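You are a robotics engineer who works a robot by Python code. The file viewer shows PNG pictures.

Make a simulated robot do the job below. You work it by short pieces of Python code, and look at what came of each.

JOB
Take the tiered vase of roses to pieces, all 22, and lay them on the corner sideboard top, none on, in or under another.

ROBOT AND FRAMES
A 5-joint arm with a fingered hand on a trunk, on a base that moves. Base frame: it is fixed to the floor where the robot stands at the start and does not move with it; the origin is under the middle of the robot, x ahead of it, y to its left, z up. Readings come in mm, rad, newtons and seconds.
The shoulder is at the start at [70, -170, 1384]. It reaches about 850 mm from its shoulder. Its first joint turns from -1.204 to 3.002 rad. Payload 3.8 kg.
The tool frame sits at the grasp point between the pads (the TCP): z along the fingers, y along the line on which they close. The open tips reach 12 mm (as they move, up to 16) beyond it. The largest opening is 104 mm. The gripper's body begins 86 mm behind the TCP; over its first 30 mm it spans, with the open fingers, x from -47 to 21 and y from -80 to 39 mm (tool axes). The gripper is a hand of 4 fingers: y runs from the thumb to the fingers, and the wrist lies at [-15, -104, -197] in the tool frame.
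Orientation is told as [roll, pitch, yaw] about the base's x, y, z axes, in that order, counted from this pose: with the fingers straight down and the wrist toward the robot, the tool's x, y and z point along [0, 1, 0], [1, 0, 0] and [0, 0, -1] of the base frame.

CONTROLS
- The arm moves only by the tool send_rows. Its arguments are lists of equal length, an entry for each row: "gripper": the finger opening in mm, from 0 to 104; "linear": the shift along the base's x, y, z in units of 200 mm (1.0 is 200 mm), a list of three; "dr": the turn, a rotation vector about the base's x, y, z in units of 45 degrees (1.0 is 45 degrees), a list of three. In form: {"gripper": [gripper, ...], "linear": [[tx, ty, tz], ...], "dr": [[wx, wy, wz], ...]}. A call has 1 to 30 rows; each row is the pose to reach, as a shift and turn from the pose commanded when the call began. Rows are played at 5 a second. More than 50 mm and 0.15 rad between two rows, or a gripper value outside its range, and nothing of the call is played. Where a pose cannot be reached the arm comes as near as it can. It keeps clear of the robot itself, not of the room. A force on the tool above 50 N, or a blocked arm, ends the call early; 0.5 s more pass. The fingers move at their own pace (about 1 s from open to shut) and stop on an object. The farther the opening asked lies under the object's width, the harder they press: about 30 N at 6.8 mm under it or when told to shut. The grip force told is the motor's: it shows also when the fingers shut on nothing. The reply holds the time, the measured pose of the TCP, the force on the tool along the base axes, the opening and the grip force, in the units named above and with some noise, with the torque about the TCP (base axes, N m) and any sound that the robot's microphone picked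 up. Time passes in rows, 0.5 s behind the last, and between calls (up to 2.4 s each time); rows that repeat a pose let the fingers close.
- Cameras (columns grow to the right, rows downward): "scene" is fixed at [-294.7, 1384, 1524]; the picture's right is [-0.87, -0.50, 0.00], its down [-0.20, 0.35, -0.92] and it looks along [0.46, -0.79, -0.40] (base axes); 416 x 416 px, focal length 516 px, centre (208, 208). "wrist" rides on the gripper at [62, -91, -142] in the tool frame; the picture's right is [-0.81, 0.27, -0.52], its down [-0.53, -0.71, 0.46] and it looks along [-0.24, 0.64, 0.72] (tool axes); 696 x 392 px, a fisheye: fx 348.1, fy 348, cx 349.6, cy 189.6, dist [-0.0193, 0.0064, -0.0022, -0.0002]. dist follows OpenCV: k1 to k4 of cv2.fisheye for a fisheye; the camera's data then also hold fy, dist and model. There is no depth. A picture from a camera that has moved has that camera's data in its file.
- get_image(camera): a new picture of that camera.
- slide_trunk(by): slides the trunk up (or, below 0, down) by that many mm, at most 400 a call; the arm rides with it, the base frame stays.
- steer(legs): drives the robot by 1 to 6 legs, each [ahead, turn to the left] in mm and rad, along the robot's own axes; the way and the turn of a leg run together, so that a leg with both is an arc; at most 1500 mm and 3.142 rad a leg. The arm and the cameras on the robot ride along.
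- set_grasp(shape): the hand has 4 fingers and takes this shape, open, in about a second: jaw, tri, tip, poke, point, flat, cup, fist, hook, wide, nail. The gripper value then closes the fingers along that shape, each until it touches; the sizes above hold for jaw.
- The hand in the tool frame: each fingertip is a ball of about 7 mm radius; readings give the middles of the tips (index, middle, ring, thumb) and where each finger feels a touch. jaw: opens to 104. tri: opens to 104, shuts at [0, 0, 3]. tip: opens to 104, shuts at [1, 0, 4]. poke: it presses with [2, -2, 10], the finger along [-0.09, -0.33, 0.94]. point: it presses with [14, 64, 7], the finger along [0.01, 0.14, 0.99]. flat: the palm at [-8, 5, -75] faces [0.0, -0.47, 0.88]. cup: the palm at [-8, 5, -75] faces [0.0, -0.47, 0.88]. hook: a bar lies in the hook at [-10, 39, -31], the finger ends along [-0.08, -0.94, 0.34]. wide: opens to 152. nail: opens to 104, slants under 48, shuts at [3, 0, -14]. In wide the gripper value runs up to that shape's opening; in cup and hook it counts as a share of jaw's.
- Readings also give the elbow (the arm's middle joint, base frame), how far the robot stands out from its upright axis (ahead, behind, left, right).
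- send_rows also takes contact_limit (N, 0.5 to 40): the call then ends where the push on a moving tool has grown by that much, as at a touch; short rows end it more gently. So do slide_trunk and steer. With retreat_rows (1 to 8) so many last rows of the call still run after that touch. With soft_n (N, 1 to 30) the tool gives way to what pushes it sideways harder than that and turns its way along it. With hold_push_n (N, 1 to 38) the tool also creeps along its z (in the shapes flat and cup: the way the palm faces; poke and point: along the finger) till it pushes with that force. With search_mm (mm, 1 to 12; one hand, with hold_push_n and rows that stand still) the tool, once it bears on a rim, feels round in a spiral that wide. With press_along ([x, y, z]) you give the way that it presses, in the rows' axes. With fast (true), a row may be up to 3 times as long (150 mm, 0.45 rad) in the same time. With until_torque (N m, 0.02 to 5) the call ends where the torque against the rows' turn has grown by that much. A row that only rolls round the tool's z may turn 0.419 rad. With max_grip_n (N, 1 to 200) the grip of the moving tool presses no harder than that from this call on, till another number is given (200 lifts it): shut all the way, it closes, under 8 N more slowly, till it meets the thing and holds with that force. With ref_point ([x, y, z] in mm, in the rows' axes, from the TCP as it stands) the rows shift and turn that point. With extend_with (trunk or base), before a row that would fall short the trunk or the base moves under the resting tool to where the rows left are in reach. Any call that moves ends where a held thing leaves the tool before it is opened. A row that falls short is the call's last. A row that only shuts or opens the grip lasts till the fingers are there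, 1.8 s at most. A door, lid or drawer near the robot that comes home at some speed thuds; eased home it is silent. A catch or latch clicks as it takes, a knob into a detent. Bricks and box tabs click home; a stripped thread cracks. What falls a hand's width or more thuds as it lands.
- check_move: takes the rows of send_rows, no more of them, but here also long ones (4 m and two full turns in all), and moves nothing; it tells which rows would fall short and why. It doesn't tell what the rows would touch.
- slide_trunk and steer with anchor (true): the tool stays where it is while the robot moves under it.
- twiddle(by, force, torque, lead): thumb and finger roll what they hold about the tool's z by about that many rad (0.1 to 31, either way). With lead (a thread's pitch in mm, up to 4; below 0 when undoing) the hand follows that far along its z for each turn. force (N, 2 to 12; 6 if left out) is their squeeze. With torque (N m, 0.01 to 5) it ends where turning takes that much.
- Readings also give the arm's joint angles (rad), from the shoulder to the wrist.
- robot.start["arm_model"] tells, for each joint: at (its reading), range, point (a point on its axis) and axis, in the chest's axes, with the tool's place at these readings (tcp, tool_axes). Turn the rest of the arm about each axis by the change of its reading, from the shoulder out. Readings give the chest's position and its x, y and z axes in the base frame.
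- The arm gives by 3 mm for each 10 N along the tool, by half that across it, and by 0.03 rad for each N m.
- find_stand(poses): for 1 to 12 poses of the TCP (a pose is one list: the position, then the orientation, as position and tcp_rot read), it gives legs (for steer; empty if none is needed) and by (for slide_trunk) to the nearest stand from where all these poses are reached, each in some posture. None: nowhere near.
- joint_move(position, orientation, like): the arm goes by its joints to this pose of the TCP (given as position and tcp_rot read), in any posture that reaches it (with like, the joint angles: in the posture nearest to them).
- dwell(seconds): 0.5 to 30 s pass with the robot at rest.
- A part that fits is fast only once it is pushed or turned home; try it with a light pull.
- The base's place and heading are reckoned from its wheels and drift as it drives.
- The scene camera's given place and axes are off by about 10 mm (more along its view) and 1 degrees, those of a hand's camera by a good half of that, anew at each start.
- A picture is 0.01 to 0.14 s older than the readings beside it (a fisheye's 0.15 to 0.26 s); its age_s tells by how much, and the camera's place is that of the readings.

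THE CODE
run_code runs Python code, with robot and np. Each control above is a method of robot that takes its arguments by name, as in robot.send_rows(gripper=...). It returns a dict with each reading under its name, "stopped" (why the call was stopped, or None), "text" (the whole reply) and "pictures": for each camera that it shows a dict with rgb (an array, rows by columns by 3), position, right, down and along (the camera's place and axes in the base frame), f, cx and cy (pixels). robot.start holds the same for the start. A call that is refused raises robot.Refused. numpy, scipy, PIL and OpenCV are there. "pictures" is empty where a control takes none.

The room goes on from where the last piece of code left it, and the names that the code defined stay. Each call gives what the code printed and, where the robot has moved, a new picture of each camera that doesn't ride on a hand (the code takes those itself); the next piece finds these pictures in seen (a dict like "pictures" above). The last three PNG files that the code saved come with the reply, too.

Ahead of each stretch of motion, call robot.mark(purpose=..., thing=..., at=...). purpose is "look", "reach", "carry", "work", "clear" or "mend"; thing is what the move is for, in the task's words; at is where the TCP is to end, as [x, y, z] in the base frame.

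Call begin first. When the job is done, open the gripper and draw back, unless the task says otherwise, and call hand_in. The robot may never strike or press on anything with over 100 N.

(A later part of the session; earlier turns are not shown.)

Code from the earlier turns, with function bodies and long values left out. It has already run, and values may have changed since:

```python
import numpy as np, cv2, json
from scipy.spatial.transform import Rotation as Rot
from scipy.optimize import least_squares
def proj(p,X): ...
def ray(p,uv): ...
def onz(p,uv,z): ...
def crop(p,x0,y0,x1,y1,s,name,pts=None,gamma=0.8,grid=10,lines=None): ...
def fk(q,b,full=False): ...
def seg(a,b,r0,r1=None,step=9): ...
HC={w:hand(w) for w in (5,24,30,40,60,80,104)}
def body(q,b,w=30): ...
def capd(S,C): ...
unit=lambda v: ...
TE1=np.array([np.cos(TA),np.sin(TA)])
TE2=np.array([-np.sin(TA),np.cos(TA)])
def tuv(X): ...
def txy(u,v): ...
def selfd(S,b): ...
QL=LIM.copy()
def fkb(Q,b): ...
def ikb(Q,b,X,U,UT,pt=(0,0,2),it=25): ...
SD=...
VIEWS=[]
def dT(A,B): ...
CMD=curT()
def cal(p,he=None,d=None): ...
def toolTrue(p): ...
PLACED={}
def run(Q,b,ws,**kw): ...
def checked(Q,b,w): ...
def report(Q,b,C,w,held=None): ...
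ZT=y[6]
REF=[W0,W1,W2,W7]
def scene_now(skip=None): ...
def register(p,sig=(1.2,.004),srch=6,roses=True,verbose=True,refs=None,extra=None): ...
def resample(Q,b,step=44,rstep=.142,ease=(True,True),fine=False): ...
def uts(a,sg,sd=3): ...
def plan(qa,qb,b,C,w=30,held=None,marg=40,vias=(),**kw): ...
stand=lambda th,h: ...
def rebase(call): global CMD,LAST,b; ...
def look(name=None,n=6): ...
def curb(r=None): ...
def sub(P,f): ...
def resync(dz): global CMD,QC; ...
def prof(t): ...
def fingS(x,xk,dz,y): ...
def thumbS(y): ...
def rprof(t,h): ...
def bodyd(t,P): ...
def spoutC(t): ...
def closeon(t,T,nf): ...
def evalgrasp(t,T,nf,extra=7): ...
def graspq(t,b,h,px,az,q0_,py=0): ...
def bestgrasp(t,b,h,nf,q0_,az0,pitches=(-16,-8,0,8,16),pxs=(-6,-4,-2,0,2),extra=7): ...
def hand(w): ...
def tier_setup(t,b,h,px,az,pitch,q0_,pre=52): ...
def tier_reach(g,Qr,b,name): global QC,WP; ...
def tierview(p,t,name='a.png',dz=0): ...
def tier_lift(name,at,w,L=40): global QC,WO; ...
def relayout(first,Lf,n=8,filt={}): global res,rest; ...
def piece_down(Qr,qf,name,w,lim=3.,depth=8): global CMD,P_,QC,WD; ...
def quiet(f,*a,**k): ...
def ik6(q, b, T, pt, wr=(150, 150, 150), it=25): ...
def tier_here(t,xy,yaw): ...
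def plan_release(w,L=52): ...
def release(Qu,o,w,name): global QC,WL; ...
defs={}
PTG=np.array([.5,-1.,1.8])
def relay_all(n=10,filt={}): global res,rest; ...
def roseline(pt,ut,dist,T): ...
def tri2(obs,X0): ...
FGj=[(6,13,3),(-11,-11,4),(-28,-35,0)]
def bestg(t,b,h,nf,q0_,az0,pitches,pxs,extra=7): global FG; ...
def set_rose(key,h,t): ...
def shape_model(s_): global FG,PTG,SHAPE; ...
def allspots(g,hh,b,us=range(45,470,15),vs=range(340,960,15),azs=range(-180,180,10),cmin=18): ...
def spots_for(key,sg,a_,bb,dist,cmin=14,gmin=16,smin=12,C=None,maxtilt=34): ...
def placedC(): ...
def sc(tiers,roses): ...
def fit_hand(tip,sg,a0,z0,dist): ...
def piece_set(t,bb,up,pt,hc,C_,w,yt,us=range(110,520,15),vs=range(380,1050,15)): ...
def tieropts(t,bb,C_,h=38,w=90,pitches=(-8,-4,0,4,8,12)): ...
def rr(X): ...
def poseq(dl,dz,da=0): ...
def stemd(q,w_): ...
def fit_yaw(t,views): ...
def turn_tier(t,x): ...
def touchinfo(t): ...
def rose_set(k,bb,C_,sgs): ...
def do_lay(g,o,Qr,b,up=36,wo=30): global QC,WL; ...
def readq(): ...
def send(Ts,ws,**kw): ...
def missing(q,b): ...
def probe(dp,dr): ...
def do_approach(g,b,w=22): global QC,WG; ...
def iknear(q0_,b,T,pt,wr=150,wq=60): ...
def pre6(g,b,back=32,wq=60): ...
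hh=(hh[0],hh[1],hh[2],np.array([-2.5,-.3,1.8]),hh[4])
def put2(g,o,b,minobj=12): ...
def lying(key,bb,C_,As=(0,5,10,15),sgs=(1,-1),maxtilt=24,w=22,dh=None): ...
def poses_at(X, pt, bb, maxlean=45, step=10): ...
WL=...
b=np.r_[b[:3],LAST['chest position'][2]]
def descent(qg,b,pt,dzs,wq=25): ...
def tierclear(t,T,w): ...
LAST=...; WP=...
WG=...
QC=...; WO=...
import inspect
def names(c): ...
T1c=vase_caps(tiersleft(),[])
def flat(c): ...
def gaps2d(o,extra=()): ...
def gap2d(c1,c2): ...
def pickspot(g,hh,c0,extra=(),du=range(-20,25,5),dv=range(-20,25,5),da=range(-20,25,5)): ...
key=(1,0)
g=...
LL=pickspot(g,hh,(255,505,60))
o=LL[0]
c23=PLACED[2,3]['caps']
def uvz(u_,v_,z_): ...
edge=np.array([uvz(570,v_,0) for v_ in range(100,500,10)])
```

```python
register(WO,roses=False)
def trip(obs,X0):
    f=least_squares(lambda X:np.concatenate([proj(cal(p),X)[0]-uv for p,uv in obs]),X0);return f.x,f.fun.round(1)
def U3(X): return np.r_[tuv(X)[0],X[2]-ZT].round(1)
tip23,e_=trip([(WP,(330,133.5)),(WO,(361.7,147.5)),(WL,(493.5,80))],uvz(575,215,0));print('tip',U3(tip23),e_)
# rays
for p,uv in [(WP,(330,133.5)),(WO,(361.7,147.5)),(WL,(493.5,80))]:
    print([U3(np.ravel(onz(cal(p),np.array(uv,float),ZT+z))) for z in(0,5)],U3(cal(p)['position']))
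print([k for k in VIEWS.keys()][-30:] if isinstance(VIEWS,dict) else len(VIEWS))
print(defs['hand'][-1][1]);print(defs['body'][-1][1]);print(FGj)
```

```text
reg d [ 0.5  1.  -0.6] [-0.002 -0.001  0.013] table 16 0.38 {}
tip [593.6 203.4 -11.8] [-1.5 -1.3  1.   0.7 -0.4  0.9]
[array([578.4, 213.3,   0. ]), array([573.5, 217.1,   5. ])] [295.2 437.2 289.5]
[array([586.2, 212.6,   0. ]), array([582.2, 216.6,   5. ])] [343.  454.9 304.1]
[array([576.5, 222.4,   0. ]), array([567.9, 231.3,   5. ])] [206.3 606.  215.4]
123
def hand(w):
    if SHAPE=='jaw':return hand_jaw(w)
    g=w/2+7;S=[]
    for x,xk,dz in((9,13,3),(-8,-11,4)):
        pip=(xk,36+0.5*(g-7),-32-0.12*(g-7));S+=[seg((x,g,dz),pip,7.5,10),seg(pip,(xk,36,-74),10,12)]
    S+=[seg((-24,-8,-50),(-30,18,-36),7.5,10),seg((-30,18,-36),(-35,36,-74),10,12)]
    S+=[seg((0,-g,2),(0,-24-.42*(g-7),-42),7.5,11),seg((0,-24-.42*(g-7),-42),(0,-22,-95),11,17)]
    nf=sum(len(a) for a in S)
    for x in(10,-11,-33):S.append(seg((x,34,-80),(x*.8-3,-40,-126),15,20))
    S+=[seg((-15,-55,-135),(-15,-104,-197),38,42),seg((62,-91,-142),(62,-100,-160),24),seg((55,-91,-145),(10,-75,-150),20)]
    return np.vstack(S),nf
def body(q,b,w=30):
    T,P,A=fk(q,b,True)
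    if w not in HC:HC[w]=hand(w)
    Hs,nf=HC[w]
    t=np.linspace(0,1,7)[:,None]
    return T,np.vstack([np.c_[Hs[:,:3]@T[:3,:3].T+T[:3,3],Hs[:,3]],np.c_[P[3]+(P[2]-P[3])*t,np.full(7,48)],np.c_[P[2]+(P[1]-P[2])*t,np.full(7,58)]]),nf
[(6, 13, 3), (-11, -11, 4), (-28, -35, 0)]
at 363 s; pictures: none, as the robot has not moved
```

```python
print(hand(14)[0].round().astype(int).tolist()[::2])
UW=579.
def fam(X,pt,bb,n4=41,n5=61):
    q4,q5=np.meshgrid(np.linspace(-1.95,1.95,n4),np.linspace(-2.95,2.95,n5));out=[]
    for sd in([.3,.6,1.],):
        Q=np.c_[np.tile(sd,(q4.size,1)),q4.ravel(),q5.ravel()]
        for i in range(40):
            R,p,P,A=fkb(Q,bb);Y=R@pt+p;e=X-Y;en=np.linalg.norm(e,axis=1)
            Jt=np.cross(A[:,:3],Y[:,None]-P[:,:3]);dq=np.linalg.solve(Jt@Jt.transpose(0,2,1)+(2+10*en)[:,None,None]*np.eye(3),Jt@e[...,None])[...,0]
            dq*=np.minimum(1,.4/np.maximum(np.abs(dq).max(1),1e-9))[:,None];Q[:,:3]=np.clip(Q[:,:3]+dq,QL[:3,0]+.03,QL[:3,1]-.03)
        out.append(Q[en<.5])
    return np.vstack(out)
TB=np.array([np.r_[TE1[:2],0],np.r_[TE2[:2],0],[0,0,1]])
hd23=uvz(560.3,333,18);tp23=uvz(577,216,1);ax23=unit(hd23-tp23)
Cw=np.vstack([T1c]+[x['caps'] for k_,x in PLACED.items() if k_!=(2,3)])
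def evalp(q,bb,w):
    T,S,nf=body(q,bb,w);uv=tuv(S);r=S[:,3]
    return (UW-uv[:,0]-r).min(),(S[:,2]-r-ZT).min(),capd(S,Cw).min(),selfd(S,bb)+15,(uv[:,1]-r).min(),T
Xs=hd23-ax23*42
for h in(1260,1200,1140,1080,1020):
    bb=b.copy();bb[3]=h;Q=fam(Xs,PTG,bb);res_=[]
    R=fkb(Q,bb)[0] if len(Q) else np.zeros((0,3,3))
    for q,R_ in zip(Q,R):
        if R_[2,2]>-.3 or abs(R_[:,1]@ax23)>.4:continue
        e_=evalp(q,bb,12);res_.append((min(e_[0],e_[1]+2,e_[2]-10,e_[3]-10),q,e_))
    res_.sort(key=lambda x:-x[0]);print(h,len(Q),len(res_))
    for s1,q,e_ in res_[:5]:print('  ',q.round(2),np.round(e_[:5]),'z',(TB@e_[5][:3,2]).round(2),'y',(TB@e_[5][:3,1]).round(2))
```

```text
[[6, 14, 3, 8], [10, 27, -15, 9], [13, 40, -33, 10], [13, 39, -43, 10], [13, 37, -64, 12], [-11, 14, 4, 8], [-11, 27, -14, 9], [-11, 40, -33, 10], [-11, 39, -43, 10], [-11, 37, -64, 12], [-28, 14, 0, 8], [-32, 27, -16, 9], [-35, 40, -33, 10], [-35, 39, -43, 10], [-35, 37, -64, 12], [0, -14, 2, 8], [0, -19, -16, 9], [0, -24, -33, 10], [0, -27, -42, 11], [0, -25, -63, 13], [0, -23, -84, 16], [10, 34, -80, 15], [8, 9, -95, 17], [7, -15, -111, 18], [5, -40, -126, 20], [-11, 22, -88, 16], [-11, -3, -103, 18], [-12, -28, -118, 19], [-33, 34, -80, 15], [-32, 9, -95, 17], [-31, -15, -111, 18], [-29, -40, -126, 20], [-15, -80, -166, 40], [62, -91, -142, 24], [55, -91, -145, 20], [10, -75, -150, 20]]
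1260 0 0
1200 647 98
   [0.33 0.98 0.28 0.29 1.48] [-12.  -1.   8. 209. 179.] z [ 0.57  0.41 -0.72] y [ 0.82 -0.26  0.5 ]
   [0.27 0.99 0.38 0.2  1.57] [-12.  -1.  12. 211. 183.] z [ 0.55  0.41 -0.72] y [ 0.83 -0.3   0.46]
   [0.31 0.98 0.32 0.39 0.79] [-13.  -4.   8. 209. 180.] z [ 0.66  0.09 -0.75] y [0.69 0.32 0.65]
   [0.26 0.99 0.4  0.2  1.48] [-13.  -1.  13. 211. 183.] z [ 0.55  0.36 -0.75] y [ 0.83 -0.22  0.5 ]
   [0.21 1.01 0.48 0.1  1.48] [-13.  -1.  17. 213. 190.] z [ 0.54  0.32 -0.78] y [ 0.84 -0.21  0.5 ]
1140 993 161
   [-0.04  1.17  0.95 -0.39  1.38] [-13.  -2.  19. 230. 145.] z [ 0.54 -0.01 -0.84] y [0.84 0.   0.54]
   [-0.08  1.19  0.92 -0.29  1.57] [-13.  -2.  19. 231. 140.] z [ 0.54  0.13 -0.83] y [ 0.84 -0.09  0.53]
   [-0.09  1.19  0.88 -0.19  1.67] [-13.  -1.  20. 232. 138.] z [ 0.53  0.22 -0.82] y [ 0.85 -0.13  0.52]
   [-0.04  1.17  0.95 -0.39  1.48] [-13.  -2.  20. 230. 144.] z [ 0.54  0.04 -0.84] y [ 0.84 -0.08  0.53]
   [-0.08  1.19  0.91 -0.29  1.67] [-14.  -1.  19. 231. 139.] z [ 0.54  0.18 -0.82] y [ 0.84 -0.17  0.51]
1080 1219 208
   [-0.18  1.33  1.14 -0.58  1.38] [-10.  -3.   3. 241. 127.] z [ 0.58 -0.17 -0.8 ] y [0.81 0.12 0.57]
   [-0.2   1.34  1.14 -0.58  1.48] [-11.  -3.   6. 242. 126.] z [ 0.58 -0.13 -0.81] y [0.82 0.06 0.58]
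   [-0.3   1.39  1.12 -0.49  1.67] [-11.  -3.  10. 244. 121.] z [ 0.57 -0.03 -0.82] y [0.82 0.03 0.57]
   [-0.28  1.37  1.13 -0.58  2.07] [-11.  -1.   7. 243. 121.] z [ 0.6   0.15 -0.78] y [ 0.77 -0.35  0.53]
   [-0.18  1.32  1.14 -0.68  1.87] [-11.  -2.   8. 240. 127.] z [ 0.6   0.05 -0.8 ] y [ 0.77 -0.32  0.56]
1020 627 119
   [-0.39  1.54  1.26 -0.78  1.57] [ -8.  -4.  -0. 248. 129.] z [ 0.63 -0.29 -0.72] y [0.77 0.15 0.62]
   [-0.48  1.6   1.26 -0.78  1.67] [ -8.  -4.  -1. 248. 134.] z [ 0.64 -0.3  -0.71] y [0.77 0.16 0.62]
   [-0.33  1.51  1.26 -0.78  1.48] [ -8.  -4.  -1. 247. 127.] z [ 0.63 -0.31 -0.71] y [0.78 0.17 0.61]
   [-0.29  1.48  1.26 -0.78  1.38] [ -8.  -4.  -2. 247. 126.] z [ 0.62 -0.34 -0.71] y [0.78 0.21 0.59]
   [-0.25  1.46  1.26 -0.78  1.28] [ -8.  -4.  -3. 246. 126.] z [ 0.62 -0.37 -0.69] y [0.78 0.25 0.57]
at 363 s; pictures: none, as the robot has not moved
```

```python
PTP=np.array([14,63,0.])
def hand_point():
    S=[seg((14,63,0),(13,57,-35),7.5,9.5),seg((13,57,-35),(13,38,-76),10,12)]
    for x in(-11,-35):S+=[seg((x,31,-22),(x,0,-22),10,10),seg((x,31,-22),(x,36,-74),10,12)]
    S+=[seg((16,-10,-22),(10,-30,-50),10,11),seg((10,-30,-50),(0,-22,-95),11,17)]
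    for x in(10,-11,-33):S.append(seg((x,34,-80),(x*.8-3,-40,-126),15,20))
    S+=[seg((-15,-55,-135),(-15,-104,-197),38,42),seg((62,-91,-142),(62,-100,-160),24),seg((55,-91,-145),(10,-75,-150),20)]
    return np.vstack(S),len(S[0])
HC['pt']=hand_point()
Xk=uvz(571,333-38,18)
for h in(1300,1260,1230,1200,1170):
    bb=b.copy();bb[3]=h;Q=fam(Xk,PTP,bb);res_=[]
    R=fkb(Q,bb)[0] if len(Q) else np.zeros((0,3,3))
    for q,R_ in zip(Q,R):
        if R_[2,2]>-.8:continue
        T_,S_,nf=body(q,bb,'pt');S_=S_[nf:];uv=tuv(S_)
        e_=((UW-uv[:,0]-S_[:,3]).min(),(S_[:,2]-S_[:,3]-ZT).min(),capd(S_,Cw).min(),capd(S_,c23).min())
        res_.append((min(e_[0]+10,e_[1],e_[2]-10,e_[3]+8),q,e_,T_))
    res_.sort(key=lambda x:-x[0]);print(h,len(Q),len(res_))
    for s1,q,e_,T_ in res_[:4]:print('  ',q.round(2),np.round(e_),'z',(TB@T_[:3,2]).round(2),'y',(TB@T_[:3,1]).round(2))
print('pinch')
for th in(25,35):
  hd_=tp23+Rot.from_rotvec([0,0,np.radians(th)]).apply(hd23-tp23);ax_=unit(hd_-tp23);print(th,U3(hd_))
  for h in(1260,1230,1200,1170):
    bb=b.copy();bb[3]=h;out=[]
    for a_ in(0,5,10,15,20,25):
        Q,e=ikb(np.array(SD),bb,np.tile(hd_-ax_*43,(len(SD),1)),ax_,uts(a_,1),PTG,it=40)
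        for q in Q[e<.3]:
            e_=evalp(q,bb,22)
            if e_[5][2,2]<-.6:out.append((a_,q.round(2),np.round(e_[:3]),round(np.degrees(np.arcsin(e_[5][2,1])))));break
    print(' ',h,*out,sep='\n     ')
```

```text
1300 317 80
   [ 0.4   0.85  0.45 -0.49  0.69] [11. 13. 25. 10.] z [ 0.19 -0.31 -0.93] y [0.98 0.01 0.2 ]
   [ 0.39  0.85  0.45 -0.49  0.79] [11. 12. 29. 11.] z [ 0.2  -0.25 -0.95] y [ 0.97 -0.06  0.22]
   [ 0.38  0.85  0.46 -0.49  0.89] [11. 12. 35. 12.] z [ 0.2  -0.2  -0.96] y [ 0.96 -0.13  0.23]
   [ 0.38  0.84  0.46 -0.49  1.08] [12. 12. 47. 15.] z [ 0.23 -0.08 -0.97] y [ 0.93 -0.27  0.24]
1260 704 152
   [ 0.32  0.9   0.71 -0.78  0.69] [ 9. 14. 30.  7.] z [ 0.16 -0.41 -0.9 ] y [ 0.98 -0.    0.17]
   [ 0.32  0.9   0.7  -0.78  0.59] [ 9. 16. 25.  6.] z [ 0.15 -0.46 -0.87] y [0.99 0.06 0.14]
   [ 0.31  0.9   0.72 -0.78  0.79] [10. 13. 35.  8.] z [ 0.16 -0.36 -0.92] y [ 0.98 -0.07  0.2 ]
   [ 0.3   0.89  0.72 -0.78  0.89] [10. 12. 41. 10.] z [ 0.17 -0.3  -0.94] y [ 0.97 -0.14  0.22]
1230 903 187
   [ 0.37  0.91  0.77 -0.97  0.79] [ 7. 15. 57.  8.] z [ 0.09 -0.38 -0.92] y [ 0.97 -0.18  0.17]
   [ 0.39  0.91  0.76 -0.97  0.69] [ 7. 17. 52.  7.] z [ 0.08 -0.43 -0.9 ] y [ 0.98 -0.11  0.14]
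   [ 0.37  0.91  0.78 -0.97  0.89] [ 8. 14. 57.  9.] z [ 0.11 -0.32 -0.94] y [ 0.95 -0.24  0.19]
   [ 0.4   0.91  0.75 -0.97  0.59] [ 6. 19. 48.  6.] z [ 0.07 -0.47 -0.88] y [ 0.99 -0.05  0.11]
1200 1036 194
   [ 0.34  0.95  0.88 -1.07  0.69] [ 8. 14. 49.  5.] z [ 0.1  -0.47 -0.88] y [ 0.98 -0.1   0.16]
   [ 0.33  0.95  0.89 -1.07  0.79] [ 8. 13. 53.  6.] z [ 0.11 -0.42 -0.9 ] y [ 0.97 -0.16  0.19]
   [ 0.35  0.95  0.87 -1.07  0.59] [ 7. 16. 44.  4.] z [ 0.09 -0.51 -0.85] y [ 0.99 -0.04  0.13]
   [ 0.32  0.94  0.9  -1.07  0.89] [ 8. 12. 50.  8.] z [ 0.13 -0.37 -0.92] y [ 0.95 -0.23  0.22]
1170 1159 200
   [ 0.34  0.98  0.96 -1.17  0.69] [ 7. 13. 52.  5.] z [ 0.1  -0.49 -0.87] y [ 0.98 -0.12  0.18]
   [ 0.33  0.98  0.97 -1.17  0.79] [ 8. 11. 49.  6.] z [ 0.11 -0.44 -0.89] y [ 0.96 -0.18  0.21]
   [ 0.35  0.98  0.95 -1.17  0.59] [ 7. 15. 48.  3.] z [ 0.09 -0.53 -0.84] y [ 0.99 -0.06  0.14]
   [ 0.37  0.98  0.94 -1.17  0.49] [ 7. 18. 43.  2.] z [ 0.08 -0.58 -0.81] y [ 1.   -0.01  0.1 ]
pinch
25 [512.4 315.   18. ]
 
     1260
 
     1230
     (20, array([0.16, 0.98, 0.36, 0.47, 0.84]), array([13., -7.,  7.]), 38)
     (25, array([0.02, 1.02, 0.61, 0.2 , 0.87]), array([10., -5., 15.]), 31)
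 
     1200
     (15, array([0.03, 1.06, 0.49, 0.46, 1.02]), array([10., -7.,  8.]), 38)
     (20, array([-0.09,  1.1 ,  0.68,  0.24,  1.05]), array([ 8., -6., 15.]), 32)
     (25, array([-0.13,  1.12,  0.79,  0.08,  1.02]), array([ 8., -5., 19.]), 29)
 
     1170
     (10, array([-0.03,  1.12,  0.52,  0.53,  1.16]), array([ 8., -7., 13.]), 39)
     (15, array([-0.17,  1.18,  0.72,  0.31,  1.21]), array([ 6., -6., 17.]), 33)
     (20, array([-0.24,  1.22,  0.83,  0.15,  1.21]), array([ 6., -5., 21.]), 29)
     (25, array([-0.27,  1.24,  0.91,  0.01,  1.18]), array([ 6., -4., 22.]), 27)
35 [496.2 302.3  18. ]
 
     1260
 
     1230
 
     1200
     (25, array([-0.12,  1.11,  0.63,  0.4 ,  0.96]), array([20., -6.,  3.]), 32)
 
     1170
     (20, array([-0.19,  1.19,  0.65,  0.48,  1.11]), array([17., -6., 13.]), 33)
     (25, array([-0.3 ,  1.25,  0.8 ,  0.29,  1.14]), array([16., -4., 11.]), 27)
at 363 s; pictures: none, as the robot has not moved
```

```python
print(tuv([0,0,0]),LAST.get('stands out'),[ (k_,v_) for k_,v_ in LAST.items() if 'stand' in k_ or 'trunk' in k_])
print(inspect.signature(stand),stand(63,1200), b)
def pinches(hd_,ax_,bb,sg=1,As=(0,10,20,30),dn=43):
    out=[]
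    for a_ in As:
        Q,e=ikb(np.array(SD),bb,np.tile(hd_-ax_*dn,(len(SD),1)),ax_,uts(a_,sg),PTG,it=30);Q=Q[e<.3]
        if not len(Q):continue
        R=fkb(Q,bb)[0];tl=np.degrees(np.arcsin(R[:,2,1]));k=np.where(R[:,2,2]<-.6)[0]
        if not len(k):continue
        i=k[np.argmin(np.abs(tl[k]))];out.append((round(tl[i]),a_,Q[i]))
    return sorted(out,key=lambda x:abs(x[0]))
for th in(15,30,50,70):
  hd_=tp23+Rot.from_rotvec([0,0,np.radians(th)]).apply(hd23-tp23);ax_=unit(hd_-tp23);print(th,U3(hd_))
  for sg in(1,-1):
   for deg in(20,35,50,63,80,95):
    row=[]
    for h in(1300,1240,1180,1120):
        p_=pinches(hd_,ax_,stand(deg,h),sg);row.append((p_[0][0],p_[0][1]) if p_ else None)
    if any(row):print('  ',sg,deg,row)
```

```text
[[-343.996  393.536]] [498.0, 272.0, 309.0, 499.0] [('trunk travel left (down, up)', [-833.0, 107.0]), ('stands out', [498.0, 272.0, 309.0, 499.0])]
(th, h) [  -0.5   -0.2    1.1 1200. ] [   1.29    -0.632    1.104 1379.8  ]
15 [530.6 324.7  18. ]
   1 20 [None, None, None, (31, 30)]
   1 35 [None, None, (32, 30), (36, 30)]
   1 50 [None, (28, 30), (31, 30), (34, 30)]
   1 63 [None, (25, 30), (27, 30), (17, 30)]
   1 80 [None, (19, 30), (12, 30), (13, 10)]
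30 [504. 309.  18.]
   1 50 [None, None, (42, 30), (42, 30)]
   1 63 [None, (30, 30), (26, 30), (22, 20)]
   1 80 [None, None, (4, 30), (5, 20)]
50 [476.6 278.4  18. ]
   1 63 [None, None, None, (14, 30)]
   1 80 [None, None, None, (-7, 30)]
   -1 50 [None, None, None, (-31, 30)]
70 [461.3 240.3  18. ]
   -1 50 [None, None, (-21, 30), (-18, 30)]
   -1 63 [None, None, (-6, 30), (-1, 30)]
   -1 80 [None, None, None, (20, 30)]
at 363 s; pictures: none, as the robot has not moved
```

```python
for deg in(63.3,72,80):
 for th in(20,30,40):
  hd_=tp23+Rot.from_rotvec([0,0,np.radians(th)]).apply(hd23-tp23);ax_=unit(hd_-tp23)
  for h in(1220,1180,1140,1100):
    bb=b.copy();bb[3]=h;bb[2]=np.radians(deg);row=[]
    for tl,a_,q in pinches(hd_,ax_,bb,1,(10,20,30,40),dn=42):
        e_=evalp(q,bb,18)
        if e_[0]>4 and e_[2]>8:row.append('a%d t%d q2 %.2f q3 %.2f %s'%(a_,tl,q[1],q[2],np.round(e_[:3]).astype(int).tolist()))
    if row:print(deg,th,h,' | '.join(row))
```

```text
63.3 20 1220 a30 t26 q2 1.04 q3 0.79 [4, -3, 13] | a20 t32 q2 1.04 q3 0.63 [5, -4, 19]
63.3 20 1180 a30 t26 q2 1.17 q3 0.96 [4, -3, 13]
63.3 30 1220 a30 t27 q2 1.08 q3 0.74 [16, -4, 10]
63.3 30 1180 a30 t25 q2 1.23 q3 0.92 [13, -3, 15] | a20 t31 q2 1.18 q3 0.72 [13, -4, 11]
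63.3 30 1140 a40 t7 q2 1.77 q3 1.05 [6, 1, 29] | a30 t19 q2 1.47 q3 1.02 [9, -2, 27] | a20 t25 q2 1.37 q3 0.86 [8, -3, 26] | a10 t37 q2 1.21 q3 0.59 [11, -5, 22]
63.3 30 1100 a10 t28 q2 1.42 q3 0.72 [4, -3, 41]
63.3 40 1180 a30 t25 q2 1.24 q3 0.80 [23, -3, 8]
63.3 40 1140 a30 t15 q2 1.49 q3 0.91 [17, -1, 28] | a20 t30 q2 1.29 q3 0.68 [20, -4, 30]
63.3 40 1100 a20 t17 q2 1.55 q3 0.75 [12, -1, 48]
72 30 1220 a40 t13 q2 1.24 q3 0.83 [10, -1, 16] | a30 t18 q2 1.22 q3 0.67 [8, -1, 30]
72 30 1180 a40 t5 q2 1.54 q3 0.92 [5, 0, 32]
72 40 1220 a40 t9 q2 1.27 q3 0.76 [20, 0, 16] | a30 t20 q2 1.18 q3 0.49 [20, -2, 17]
72 40 1180 a40 t-5 q2 1.59 q3 0.82 [13, -3, 45] | a30 t8 q2 1.40 q3 0.68 [13, 1, 41]
72 40 1140 a20 t14 q2 1.41 q3 0.48 [11, 0, 53]
72 40 1100 a20 t4 q2 1.57 q3 0.44 [5, 2, 74]
80 30 1220 a40 t6 q2 1.30 q3 0.70 [5, 0, 31]
80 40 1220 a40 t0 q2 1.30 q3 0.62 [16, -1, 35]
80 40 1180 a30 t2 q2 1.36 q3 0.46 [10, 0, 54]
at 363 s; pictures: none, as the robot has not moved
```

```python
def ik3(q,bb,X,pt):
    q=np.array(q,float)
    for i in range(40):
        T_,P2_,A_=fk(q,bb,True);Y=T_[:3,:3]@pt+T_[:3,3];e=X-Y
        if np.linalg.norm(e)<.01:break
        Jt=np.cross(A_[:3],Y-P2_[:3]);dq=np.linalg.solve(Jt@Jt.T+np.eye(3),Jt@e);q[:3]+=dq*min(1,.3/np.abs(dq).max())
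    assert np.linalg.norm(e)<.3
    return q
def evalpt(q,bb,cr):
    T_,S_,nf=body(q,bb,'pt');S_=S_[nf:];uv=tuv(S_)
    return np.array([(UW-uv[:,0]-S_[:,3]).min(),(S_[:,2]-S_[:,3]-ZT).min(),capd(S_,Cw).min(),capd(S_,cr).min()]),T_
b2=b.copy();b2[3]=1140
def rakeX(th,r=80,off=9.,z=None):
    R_=Rot.from_rotvec([0,0,np.radians(th)]);d=unit(R_.apply((hd23-tp23)*[1,1,0]));n=np.array([d[1],-d[0],0]);X=tp23+r*d+off*n;X[2]=ZT+z;return X
Q=fam(uvz(571,295,18),PTP,b2);res_=[]
for q in Q:
    if fk(q,b2)[2,2]>-.85:continue
    e1_,T_=evalpt(q,b2,c23)
    try:q2_=ik3(q,b2,rakeX(36,z=14),PTP)
    except AssertionError:continue
    e2_,T2_=evalpt(q2_,b2,c23+[0,0,-99,0,0,-99,0]);res_.append((min(e1_[0]+10,e1_[1]+3,e2_[1]+5,e1_[2]-12,e2_[2]-12,e1_[3]+6),q,e1_,e2_,T_,T2_))
res_.sort(key=lambda x:-x[0])
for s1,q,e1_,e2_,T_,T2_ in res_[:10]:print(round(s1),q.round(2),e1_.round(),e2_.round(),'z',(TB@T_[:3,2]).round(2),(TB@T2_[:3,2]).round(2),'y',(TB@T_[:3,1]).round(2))
print(U3(rakeX(0,z=18)),U3(rakeX(36,z=14)));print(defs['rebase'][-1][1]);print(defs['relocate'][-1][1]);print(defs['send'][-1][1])
```

```text
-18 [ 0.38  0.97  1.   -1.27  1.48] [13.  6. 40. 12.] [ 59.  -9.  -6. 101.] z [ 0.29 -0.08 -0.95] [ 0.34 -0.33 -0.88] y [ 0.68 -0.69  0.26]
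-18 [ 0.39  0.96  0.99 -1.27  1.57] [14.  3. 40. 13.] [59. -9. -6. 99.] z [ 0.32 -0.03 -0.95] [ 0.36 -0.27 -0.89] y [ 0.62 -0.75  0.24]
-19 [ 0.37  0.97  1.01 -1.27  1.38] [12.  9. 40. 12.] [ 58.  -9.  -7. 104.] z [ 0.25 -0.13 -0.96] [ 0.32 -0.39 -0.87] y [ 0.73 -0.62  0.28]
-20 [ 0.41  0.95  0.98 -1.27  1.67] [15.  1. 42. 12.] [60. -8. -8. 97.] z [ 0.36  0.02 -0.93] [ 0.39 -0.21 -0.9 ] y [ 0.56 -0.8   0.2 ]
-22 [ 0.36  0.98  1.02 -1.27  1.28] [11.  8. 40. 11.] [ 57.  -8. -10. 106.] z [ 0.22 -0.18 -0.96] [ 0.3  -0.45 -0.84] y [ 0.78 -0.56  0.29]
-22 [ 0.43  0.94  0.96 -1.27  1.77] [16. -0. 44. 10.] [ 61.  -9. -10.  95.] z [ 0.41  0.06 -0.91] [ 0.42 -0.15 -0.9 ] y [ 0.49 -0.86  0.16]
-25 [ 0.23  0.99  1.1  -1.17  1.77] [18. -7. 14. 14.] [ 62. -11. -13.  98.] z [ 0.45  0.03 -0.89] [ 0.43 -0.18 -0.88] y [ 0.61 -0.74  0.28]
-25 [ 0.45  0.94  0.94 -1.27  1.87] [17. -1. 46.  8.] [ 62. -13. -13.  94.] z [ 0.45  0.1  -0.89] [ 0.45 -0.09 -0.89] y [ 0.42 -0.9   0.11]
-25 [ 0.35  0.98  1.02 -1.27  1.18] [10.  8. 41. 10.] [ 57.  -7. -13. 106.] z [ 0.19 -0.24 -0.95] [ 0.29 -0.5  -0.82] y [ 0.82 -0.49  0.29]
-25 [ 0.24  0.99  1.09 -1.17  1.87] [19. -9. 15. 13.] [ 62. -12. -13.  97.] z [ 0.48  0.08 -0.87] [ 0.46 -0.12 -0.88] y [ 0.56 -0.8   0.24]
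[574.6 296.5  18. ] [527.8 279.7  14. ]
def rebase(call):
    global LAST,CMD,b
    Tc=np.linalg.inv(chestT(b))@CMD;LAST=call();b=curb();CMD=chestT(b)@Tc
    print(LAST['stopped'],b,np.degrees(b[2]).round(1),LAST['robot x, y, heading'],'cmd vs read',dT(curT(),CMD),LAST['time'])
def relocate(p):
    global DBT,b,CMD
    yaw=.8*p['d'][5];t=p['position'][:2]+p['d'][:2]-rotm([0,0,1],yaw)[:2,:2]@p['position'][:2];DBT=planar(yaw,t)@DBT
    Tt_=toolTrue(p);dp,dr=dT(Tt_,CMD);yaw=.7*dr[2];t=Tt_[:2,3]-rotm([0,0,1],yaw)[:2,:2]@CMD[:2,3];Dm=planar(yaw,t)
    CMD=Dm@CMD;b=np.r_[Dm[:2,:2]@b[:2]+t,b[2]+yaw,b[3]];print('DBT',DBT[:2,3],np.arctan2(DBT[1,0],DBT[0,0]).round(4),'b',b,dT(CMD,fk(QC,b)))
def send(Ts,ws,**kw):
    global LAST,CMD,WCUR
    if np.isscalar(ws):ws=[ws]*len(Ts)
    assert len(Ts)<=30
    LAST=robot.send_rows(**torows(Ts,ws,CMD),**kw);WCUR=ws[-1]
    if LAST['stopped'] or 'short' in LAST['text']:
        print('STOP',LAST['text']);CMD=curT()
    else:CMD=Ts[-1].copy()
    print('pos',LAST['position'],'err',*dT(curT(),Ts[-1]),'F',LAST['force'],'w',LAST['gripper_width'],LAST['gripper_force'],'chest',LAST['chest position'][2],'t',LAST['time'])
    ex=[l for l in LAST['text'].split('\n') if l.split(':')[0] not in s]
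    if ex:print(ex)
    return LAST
at 363 s; pictures: none, as the robot has not moved
```

```python
def rot23(th):
    R_=Rot.from_rotvec([0,0,np.radians(th)]);c=c23.copy();c[:,:3]=tp23+R_.apply(c[:,:3]-tp23);c[:,3:6]=tp23+R_.apply(c[:,3:6]-tp23);return c
for h in(1280,1220,1180,1140):
    bb=b.copy();bb[3]=h;sets=[]
    for X_,cr,st in((uvz(571,295,18),c23,1),(rakeX(34,z=15),rot23(34),0)):
        Q=fam(X_,PTP,bb,n4=61,n5=61);Q=Q[fkb(Q,bb)[0][:,2,2]<-.85];E_=np.array([evalpt(q,bb,cr[1:])[0] for q in Q])
        sets.append((Q,E_,np.min(E_+[10,2,-12,6],1)))
    (Qa_,Ea,sa),(Qb_,Eb,sb)=sets
    D_=np.abs(Qa_[:,None]-Qb_[None]).max(2);Sx=np.minimum(sa[:,None],sb[None])-12*np.maximum(D_-.25,0)
    i,j=np.unravel_index(Sx.argmax(),Sx.shape)
    print(h,Sx.max().round(1));
    for q,e_ in((Qa_[i],Ea[i]),(Qb_[j],Eb[j])):
        T_=fk(q,bb);print('   ',q.round(2),e_.round(),'z',(TB@T_[:3,2]).round(2),'y',(TB@T_[:3,1]).round(2))
    globals()['RK%d'%h]=(Qa_[i],Qb_[j])
```

```text
1280 12.3
    [ 0.49  0.86  0.48 -0.71  0.59] [ 7. 20. 47.  8.] z [ 0.08 -0.39 -0.92] y [ 0.99 -0.05  0.11]
    [ 0.31  0.87  0.77 -1.04  0.69] [44. 20. 36.  7.] z [-0.02 -0.48 -0.88] y [ 0.99 -0.13  0.04]
1220 11.3
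    [ 0.5   0.91  0.68 -1.04  0.49] [ 4. 23. 61.  6.] z [-0.   -0.49 -0.87] y [ 1.   -0.08  0.04]
    [ 0.38  0.91  0.88 -1.3   0.69] [42. 20. 56.  5.] z [-0.1  -0.49 -0.87] y [ 0.97 -0.25  0.03]
1180 9.8
    [ 0.43  0.95  0.87 -1.17  0.59] [ 5. 18. 60.  5.] z [ 0.04 -0.5  -0.87] y [ 0.99 -0.12  0.11]
    [ 0.42  0.94  0.95 -1.43  0.69] [41. 20. 57.  4.] z [-0.12 -0.49 -0.86] y [ 0.95 -0.31  0.04]
1140 9.4
    [ 0.51  0.98  0.9  -1.3   0.49] [ 4. 21. 69.  4.] z [-0.01 -0.52 -0.85] y [ 0.99 -0.14  0.07]
    [ 0.63  0.96  0.84 -1.56  0.69] [37. 26. 76.  3.] z [-0.22 -0.36 -0.9 ] y [ 0.88 -0.47 -0.03]
at 363 s; pictures: none, as the robot has not moved
```

```python
def ikp(q,bb,X,pt,Rw,wr=60):
    f=least_squares(lambda x:(lambda T_:np.r_[10*(T_[:3,:3]@pt+T_[:3,3]-X),wr*Rot.from_matrix(T_[:3,:3]@Rw.T).as_rotvec()])(fk(x,bb)),q,bounds=(QL[:,0],QL[:,1]));return f.x
qk=ik3([.47,.98,.95,-1.27,.6],b2,uvz(571,295,18),PTP);e_,Tk=evalpt(qk,b2,c23[1:]);print(qk.round(2),e_.round(),(TB@Tk[:3,2]).round(2),(TB@Tk[:3,1]).round(2))
qpre=ikp(qk,b2,uvz(552,312,72),PTP,Tk[:3,:3]);e_,Tp_=evalpt(qpre,b2,c23);print(qpre.round(2),e_.round(),(TB@Tp_[:3,2]).round(2),(TB@Tp_[:3,1]).round(2))
print('jaw34 at high',evalp(qpre,b,34)[:5],'self low',selfd(body(qpre,b2,'pt')[1],b2)+15)
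Qp=plan(QC,qpre,b,scene_now(),w=34,marg=40);Qr=resample(Qp,b,fine=False);report(Qr,b,scene_now(),34)
print(Qr.round(2));print(np.c_[tuv(fkb(Qr,b)[1]),fkb(Qr,b)[1][:,2]-ZT].round().astype(int).tolist());print(checked(Qr,b,34))
T_,P2_,A_=fk(qpre,b2,True);print([U3(x) for x in P2_])
```

```text
[ 0.4   1.    0.99 -1.27  0.6 ] [ 6. 15. 56.  4.] [ 0.06 -0.53 -0.85] [ 0.98 -0.12  0.15]
[ 0.4   1.03  1.18 -1.49  0.58] [25. 68. 80. 54.] [ 0.05 -0.55 -0.83] [ 0.98 -0.15  0.16]
jaw34 at high (np.float64(36.96203400259776), np.float64(296.3602724032679), np.float64(252.77970485379103), np.float64(215.91483096736488), np.float64(215.0932511523128)) self low 215.91483096736488
n 11 obj [38, 61, 74, 86, 105, 122, 148, 180, 215, 241, 253] min obj/table/wall/self [ 38.  56.  28. 136.]
[[ 0.11  0.53  1.5  -1.55  1.21]
 [ 0.15  0.59  1.49 -1.57  1.11]
 [ 0.18  0.65  1.47 -1.59  1.02]
 [ 0.21  0.71  1.44 -1.61  0.95]
 [ 0.24  0.77  1.41 -1.61  0.88]
 [ 0.27  0.82  1.37 -1.61  0.82]
 [ 0.3   0.88  1.32 -1.6   0.75]
 [ 0.34  0.93  1.28 -1.57  0.69]
 [ 0.37  0.98  1.23 -1.54  0.64]
 [ 0.39  1.02  1.2  -1.51  0.6 ]
 [ 0.4   1.03  1.18 -1.49  0.58]]
[[267, 501, 70], [296, 486, 96], [323, 467, 122], [349, 445, 147], [375, 424, 173], [399, 401, 199], [422, 379, 226], [445, 356, 253], [467, 333, 281], [481, 317, 301], [488, 310, 309]]
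True
[array([-220.6,  395. ,  338.5]), array([-163.1,  356.5,  338.5]), array([132.3, 273.1, 190.3]), array([372.6, 422.5, 225. ]), array([407.1, 393.2, 193.6])]
at 363 s; pictures: scene
```

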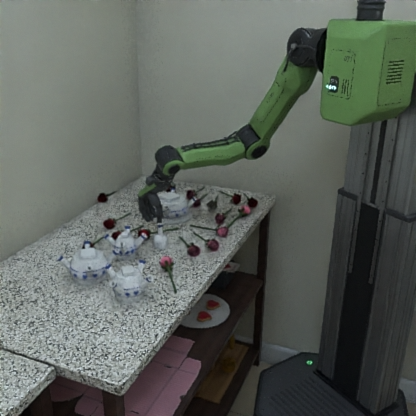

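```python
NM='fallen rose at the back wall'
robot.mark(purpose='mend',thing=NM,at=fk(qk,b2)[:3,3].round().tolist())
quiet(run,Qr,b,34);QC=Qr[-1]
if not LAST['stopped']:
    rr_=robot.set_grasp(shape='point');print(rr_['stopped'],rr_['fingertips'],rr_['gripper_width'])
    WH=look('high23');WH['d']=np.zeros(6);register(WH,roses=False)
    crop(cal(WH),0,0,696,392,2,'l.png',gamma=.7,grid=20,lines=[edge]+[np.linspace(x['caps'][0,:3],x['caps'][0,3:6],5) for x in PLACED.values()])
```

```text
pos [837.1, 27.9, 1111.7] err [0.7 1.2 0.8] [-0.001  0.004  0.002] F [-0.1, -0.2, -0.8] w 32.8 0.1 chest 1380.4 t 365.9
["joints allow a turn about the tool's z of: [0.0, 0.0]"]

None [[13.8, 63.8, -0.6], [-10.4, -8.8, -52.0], [-26.1, -10.9, -57.2], [19.0, 32.7, -27.0]] 0.0
reg d [ 0.2 -0.8  0.4] [-0.001  0.    -0.002] table 105 0.16 {}
at 368 s; pictures: scene, l.png
```

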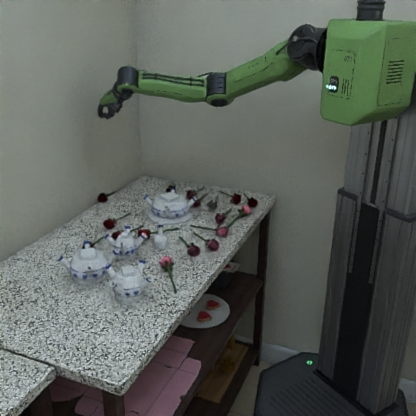

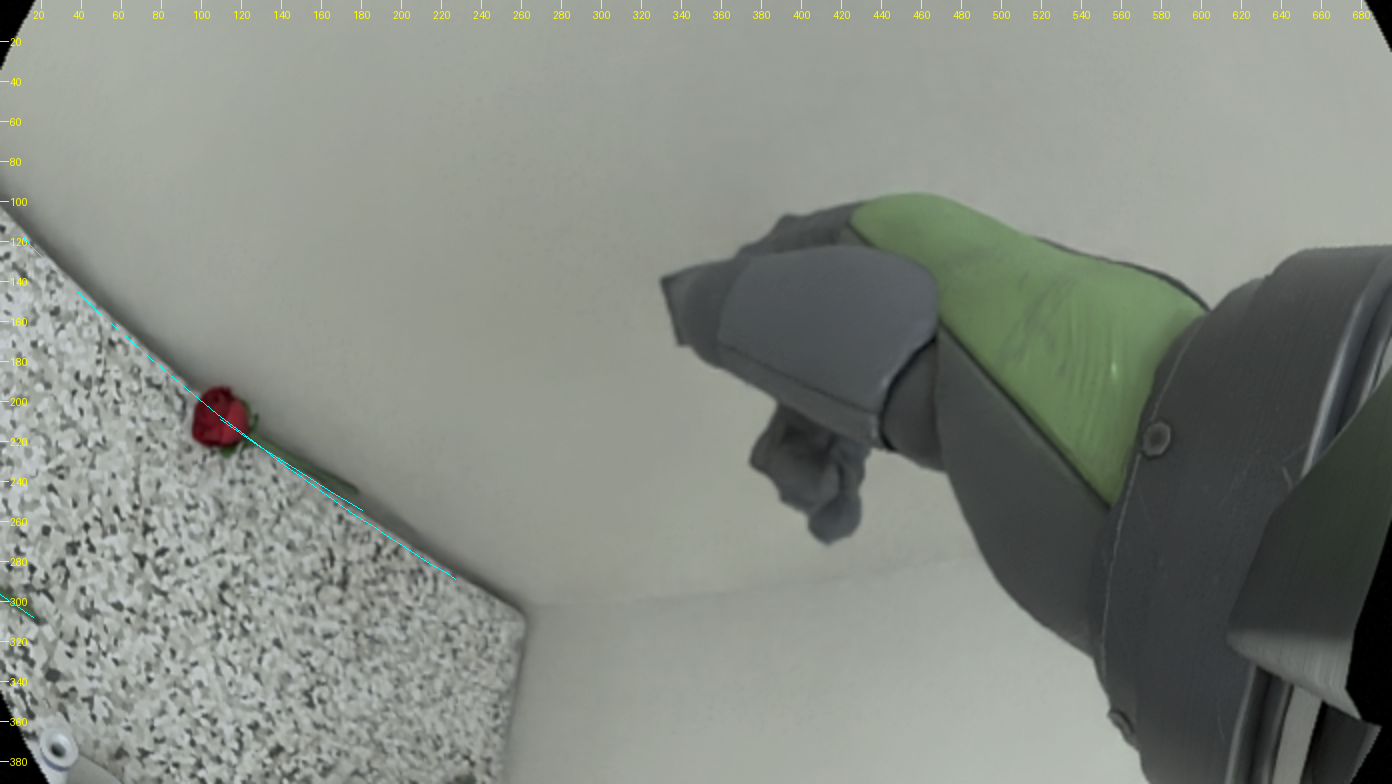

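```python
crop(cal(WH),80,175,200,265,10,'a.png',gamma=.7,grid=10,lines=[edge])
def stretch(p,x0,y0,x1,y1,s_,name):
    q=dict(cal(p));im=p['rgb'].astype(float).mean(2);sub_=im[y0:y1,x0:x1];lo,hi=np.percentile(sub_,[8,97]);q['rgb']=np.repeat(np.clip((im-lo)/(hi-lo),0,1)[...,None]*255,3,2).astype(np.uint8)
    crop(q,x0,y0,x1,y1,s_,name,gamma=1,grid=10)
stretch(WH,240,260,490,330,5,'b.png');stretch(WP,380,0,470,85,10,'c.png')
```

```text
at 368 s; pictures: a.png, b.png, c.png
```

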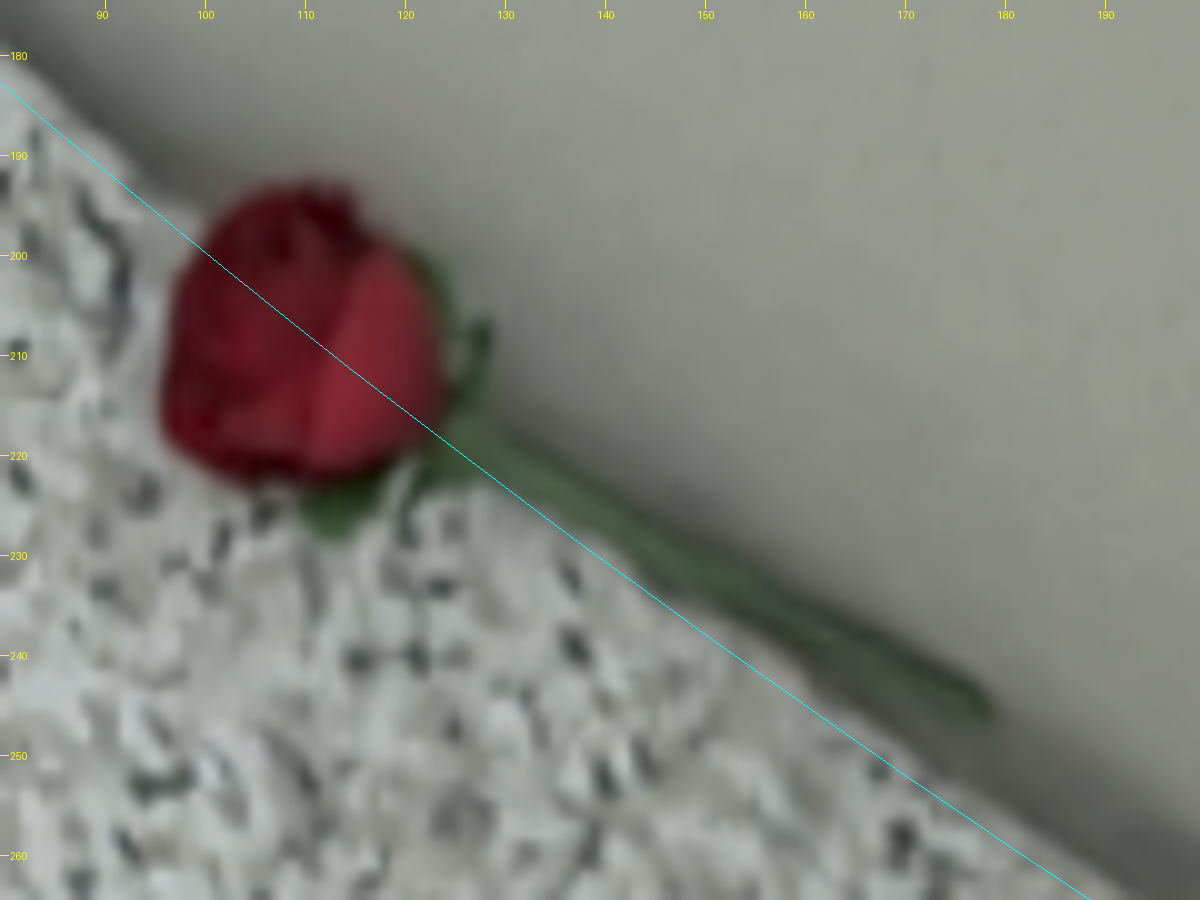

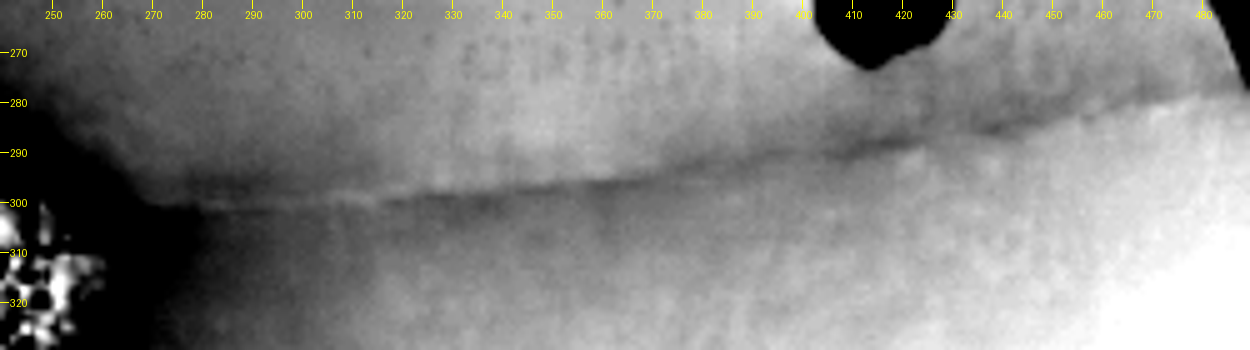

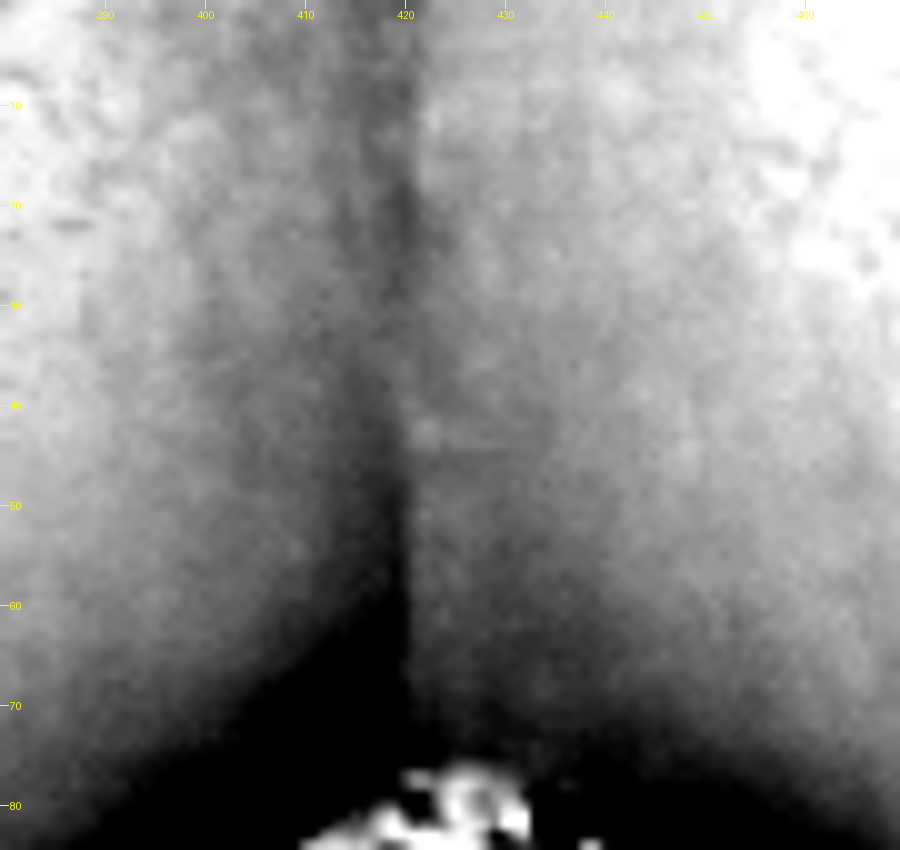

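```python
tip23,e_=trip([(WP,(329.5,134)),(WH,(177,245)),(WL,(493.5,80))],uvz(575,215,0));print('tip',U3(tip23),e_)
hdn,e_=trip([(WH,(109.5,207.5)),(WL,(454,45))],hd23);print('head',U3(hdn),e_)
nk,e_=trip([(WH,(125,218)),(WL,(465.5,55)),(WP,(277,170.5))],hd23);print('neck',U3(nk),e_)
for uv in[(88,187),(168,248),(190,263)]:print('edge',U3(np.ravel(onz(cal(WH),np.array(uv,float),ZT))))
for p,uvs in((WH,[(280,301),(320,299),(360,296),(420,288.5),(470,280)]),(WP,[(421,10),(420,45),(420.5,60)])):
    c_=cal(p);o_=tuv(c_['position'])[0]
    for uv in uvs:
        d=np.ravel(ray(c_,np.array(uv,float)));d=TB@d;print([round(o_[0]+(v_-o_[1])*d[0]/d[1],1) for v_ in(0,-10,-20)],end=' ')
    print(o_.round())
print('corner',U3(np.ravel(onz(cal(WH),np.array([262,309.]),ZT))))
```

```text
tip [588.9 207.8  -9. ] [-1.2 -0.4  0.2  0.5 -0.2  1. ]
head [563.3 333.9  15.4] [-0.2 -0.5  0.4  0.5]
neck [565.5 308.4  13.2] [-0.1  0.  -0.2 -0.9  0.7  0.1]
edge [572.9 365.4   0. ]
edge [573.3 226.6   0. ]
edge [573.3 183.3   0. ]
[np.float64(587.8), np.float64(592.0), np.float64(596.1)] [np.float64(587.0), np.float64(591.1), np.float64(595.2)] [np.float64(586.4), np.float64(590.4), np.float64(594.5)] [np.float64(587.2), np.float64(591.3), np.float64(595.4)] [np.float64(588.7), np.float64(592.8), np.float64(596.9)] [398. 461.]
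[np.float64(584.8), np.float64(591.4), np.float64(598.1)] [np.float64(585.1), np.float64(591.7), np.float64(598.3)] [np.float64(583.1), np.float64(589.6), np.float64(596.2)] [295. 437.]
corner [570.4   8.8   0. ]
at 368 s; pictures: none, as the robot has not moved
```

```python
def hand_point():
    S=[seg((14,63.5,0),(13,57,-35),7.5,9.5),seg((13,57,-35),(13,38,-76),10,12)]
    for x in(-11,-31):S+=[seg((x,22,-30),(x,-5,-34),10,10),seg((x,22,-30),(x,36,-74),10,12)]
    S+=[seg((19,33,-27),(22,0,-44),8,11),seg((22,0,-44),(0,-22,-95),11,17)]
    for x in(10,-11,-33):S.append(seg((x,34,-80),(x*.8-3,-40,-126),15,20))
    S+=[seg((-15,-55,-135),(-15,-104,-197),38,42),seg((62,-91,-142),(62,-100,-160),24),seg((55,-91,-145),(10,-75,-150),20)]
    return np.vstack(S),len(S[0])
HC['pt']=hand_point();PTP=np.array([13.8,63.6,-.3]);UW=589.
hd23=uvz(563.3,334,17);tp23=uvz(587,209,-7);ax23=unit(hd23-tp23)
c23=np.array([np.r_[tp23,hd23,3],np.r_[hd23-5*ax23,hd23+2*ax23,20]]);PLACED[2,3]['caps']=c23
print(evalpt(QC,b2,c23)[0].round())
LAST=rr_
rebase(lambda: robot.slide_trunk(by=1140-b[3]))
WK=look('pre23');WK['d']=WH['d'].copy();register(WK,roses=False,refs=list(REF)+[WH]);print('true-cmd',dT(toolTrue(WK),CMD),dT(fk(QC,b),CMD))
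crop(cal(WK),0,0,696,392,2,'l.png',gamma=.7,grid=20,lines=[edge,np.linspace(tp23,hd23,5)])
```

```text
[35. 79. 80. 53.]
None [  -0.39     1.796    1.104 1144.6  ] 63.3 [3.0, -1.0, 1.118] cmd vs read (array([ 0.8, -0.9, -3.7]), array([0.001, 0.002, 0.004])) 370.8
reg d [ 2.3 -1.6  0.2] [-0.002  0.001 -0.002] table 147 0.11 {}
true-cmd (array([ 3.4,  0.1, -2.8]), array([-0.001,  0.003,  0.002])) (array([0., 0., 0.]), array([0., 0., 0.]))
at 371 s; pictures: scene, l.png
```

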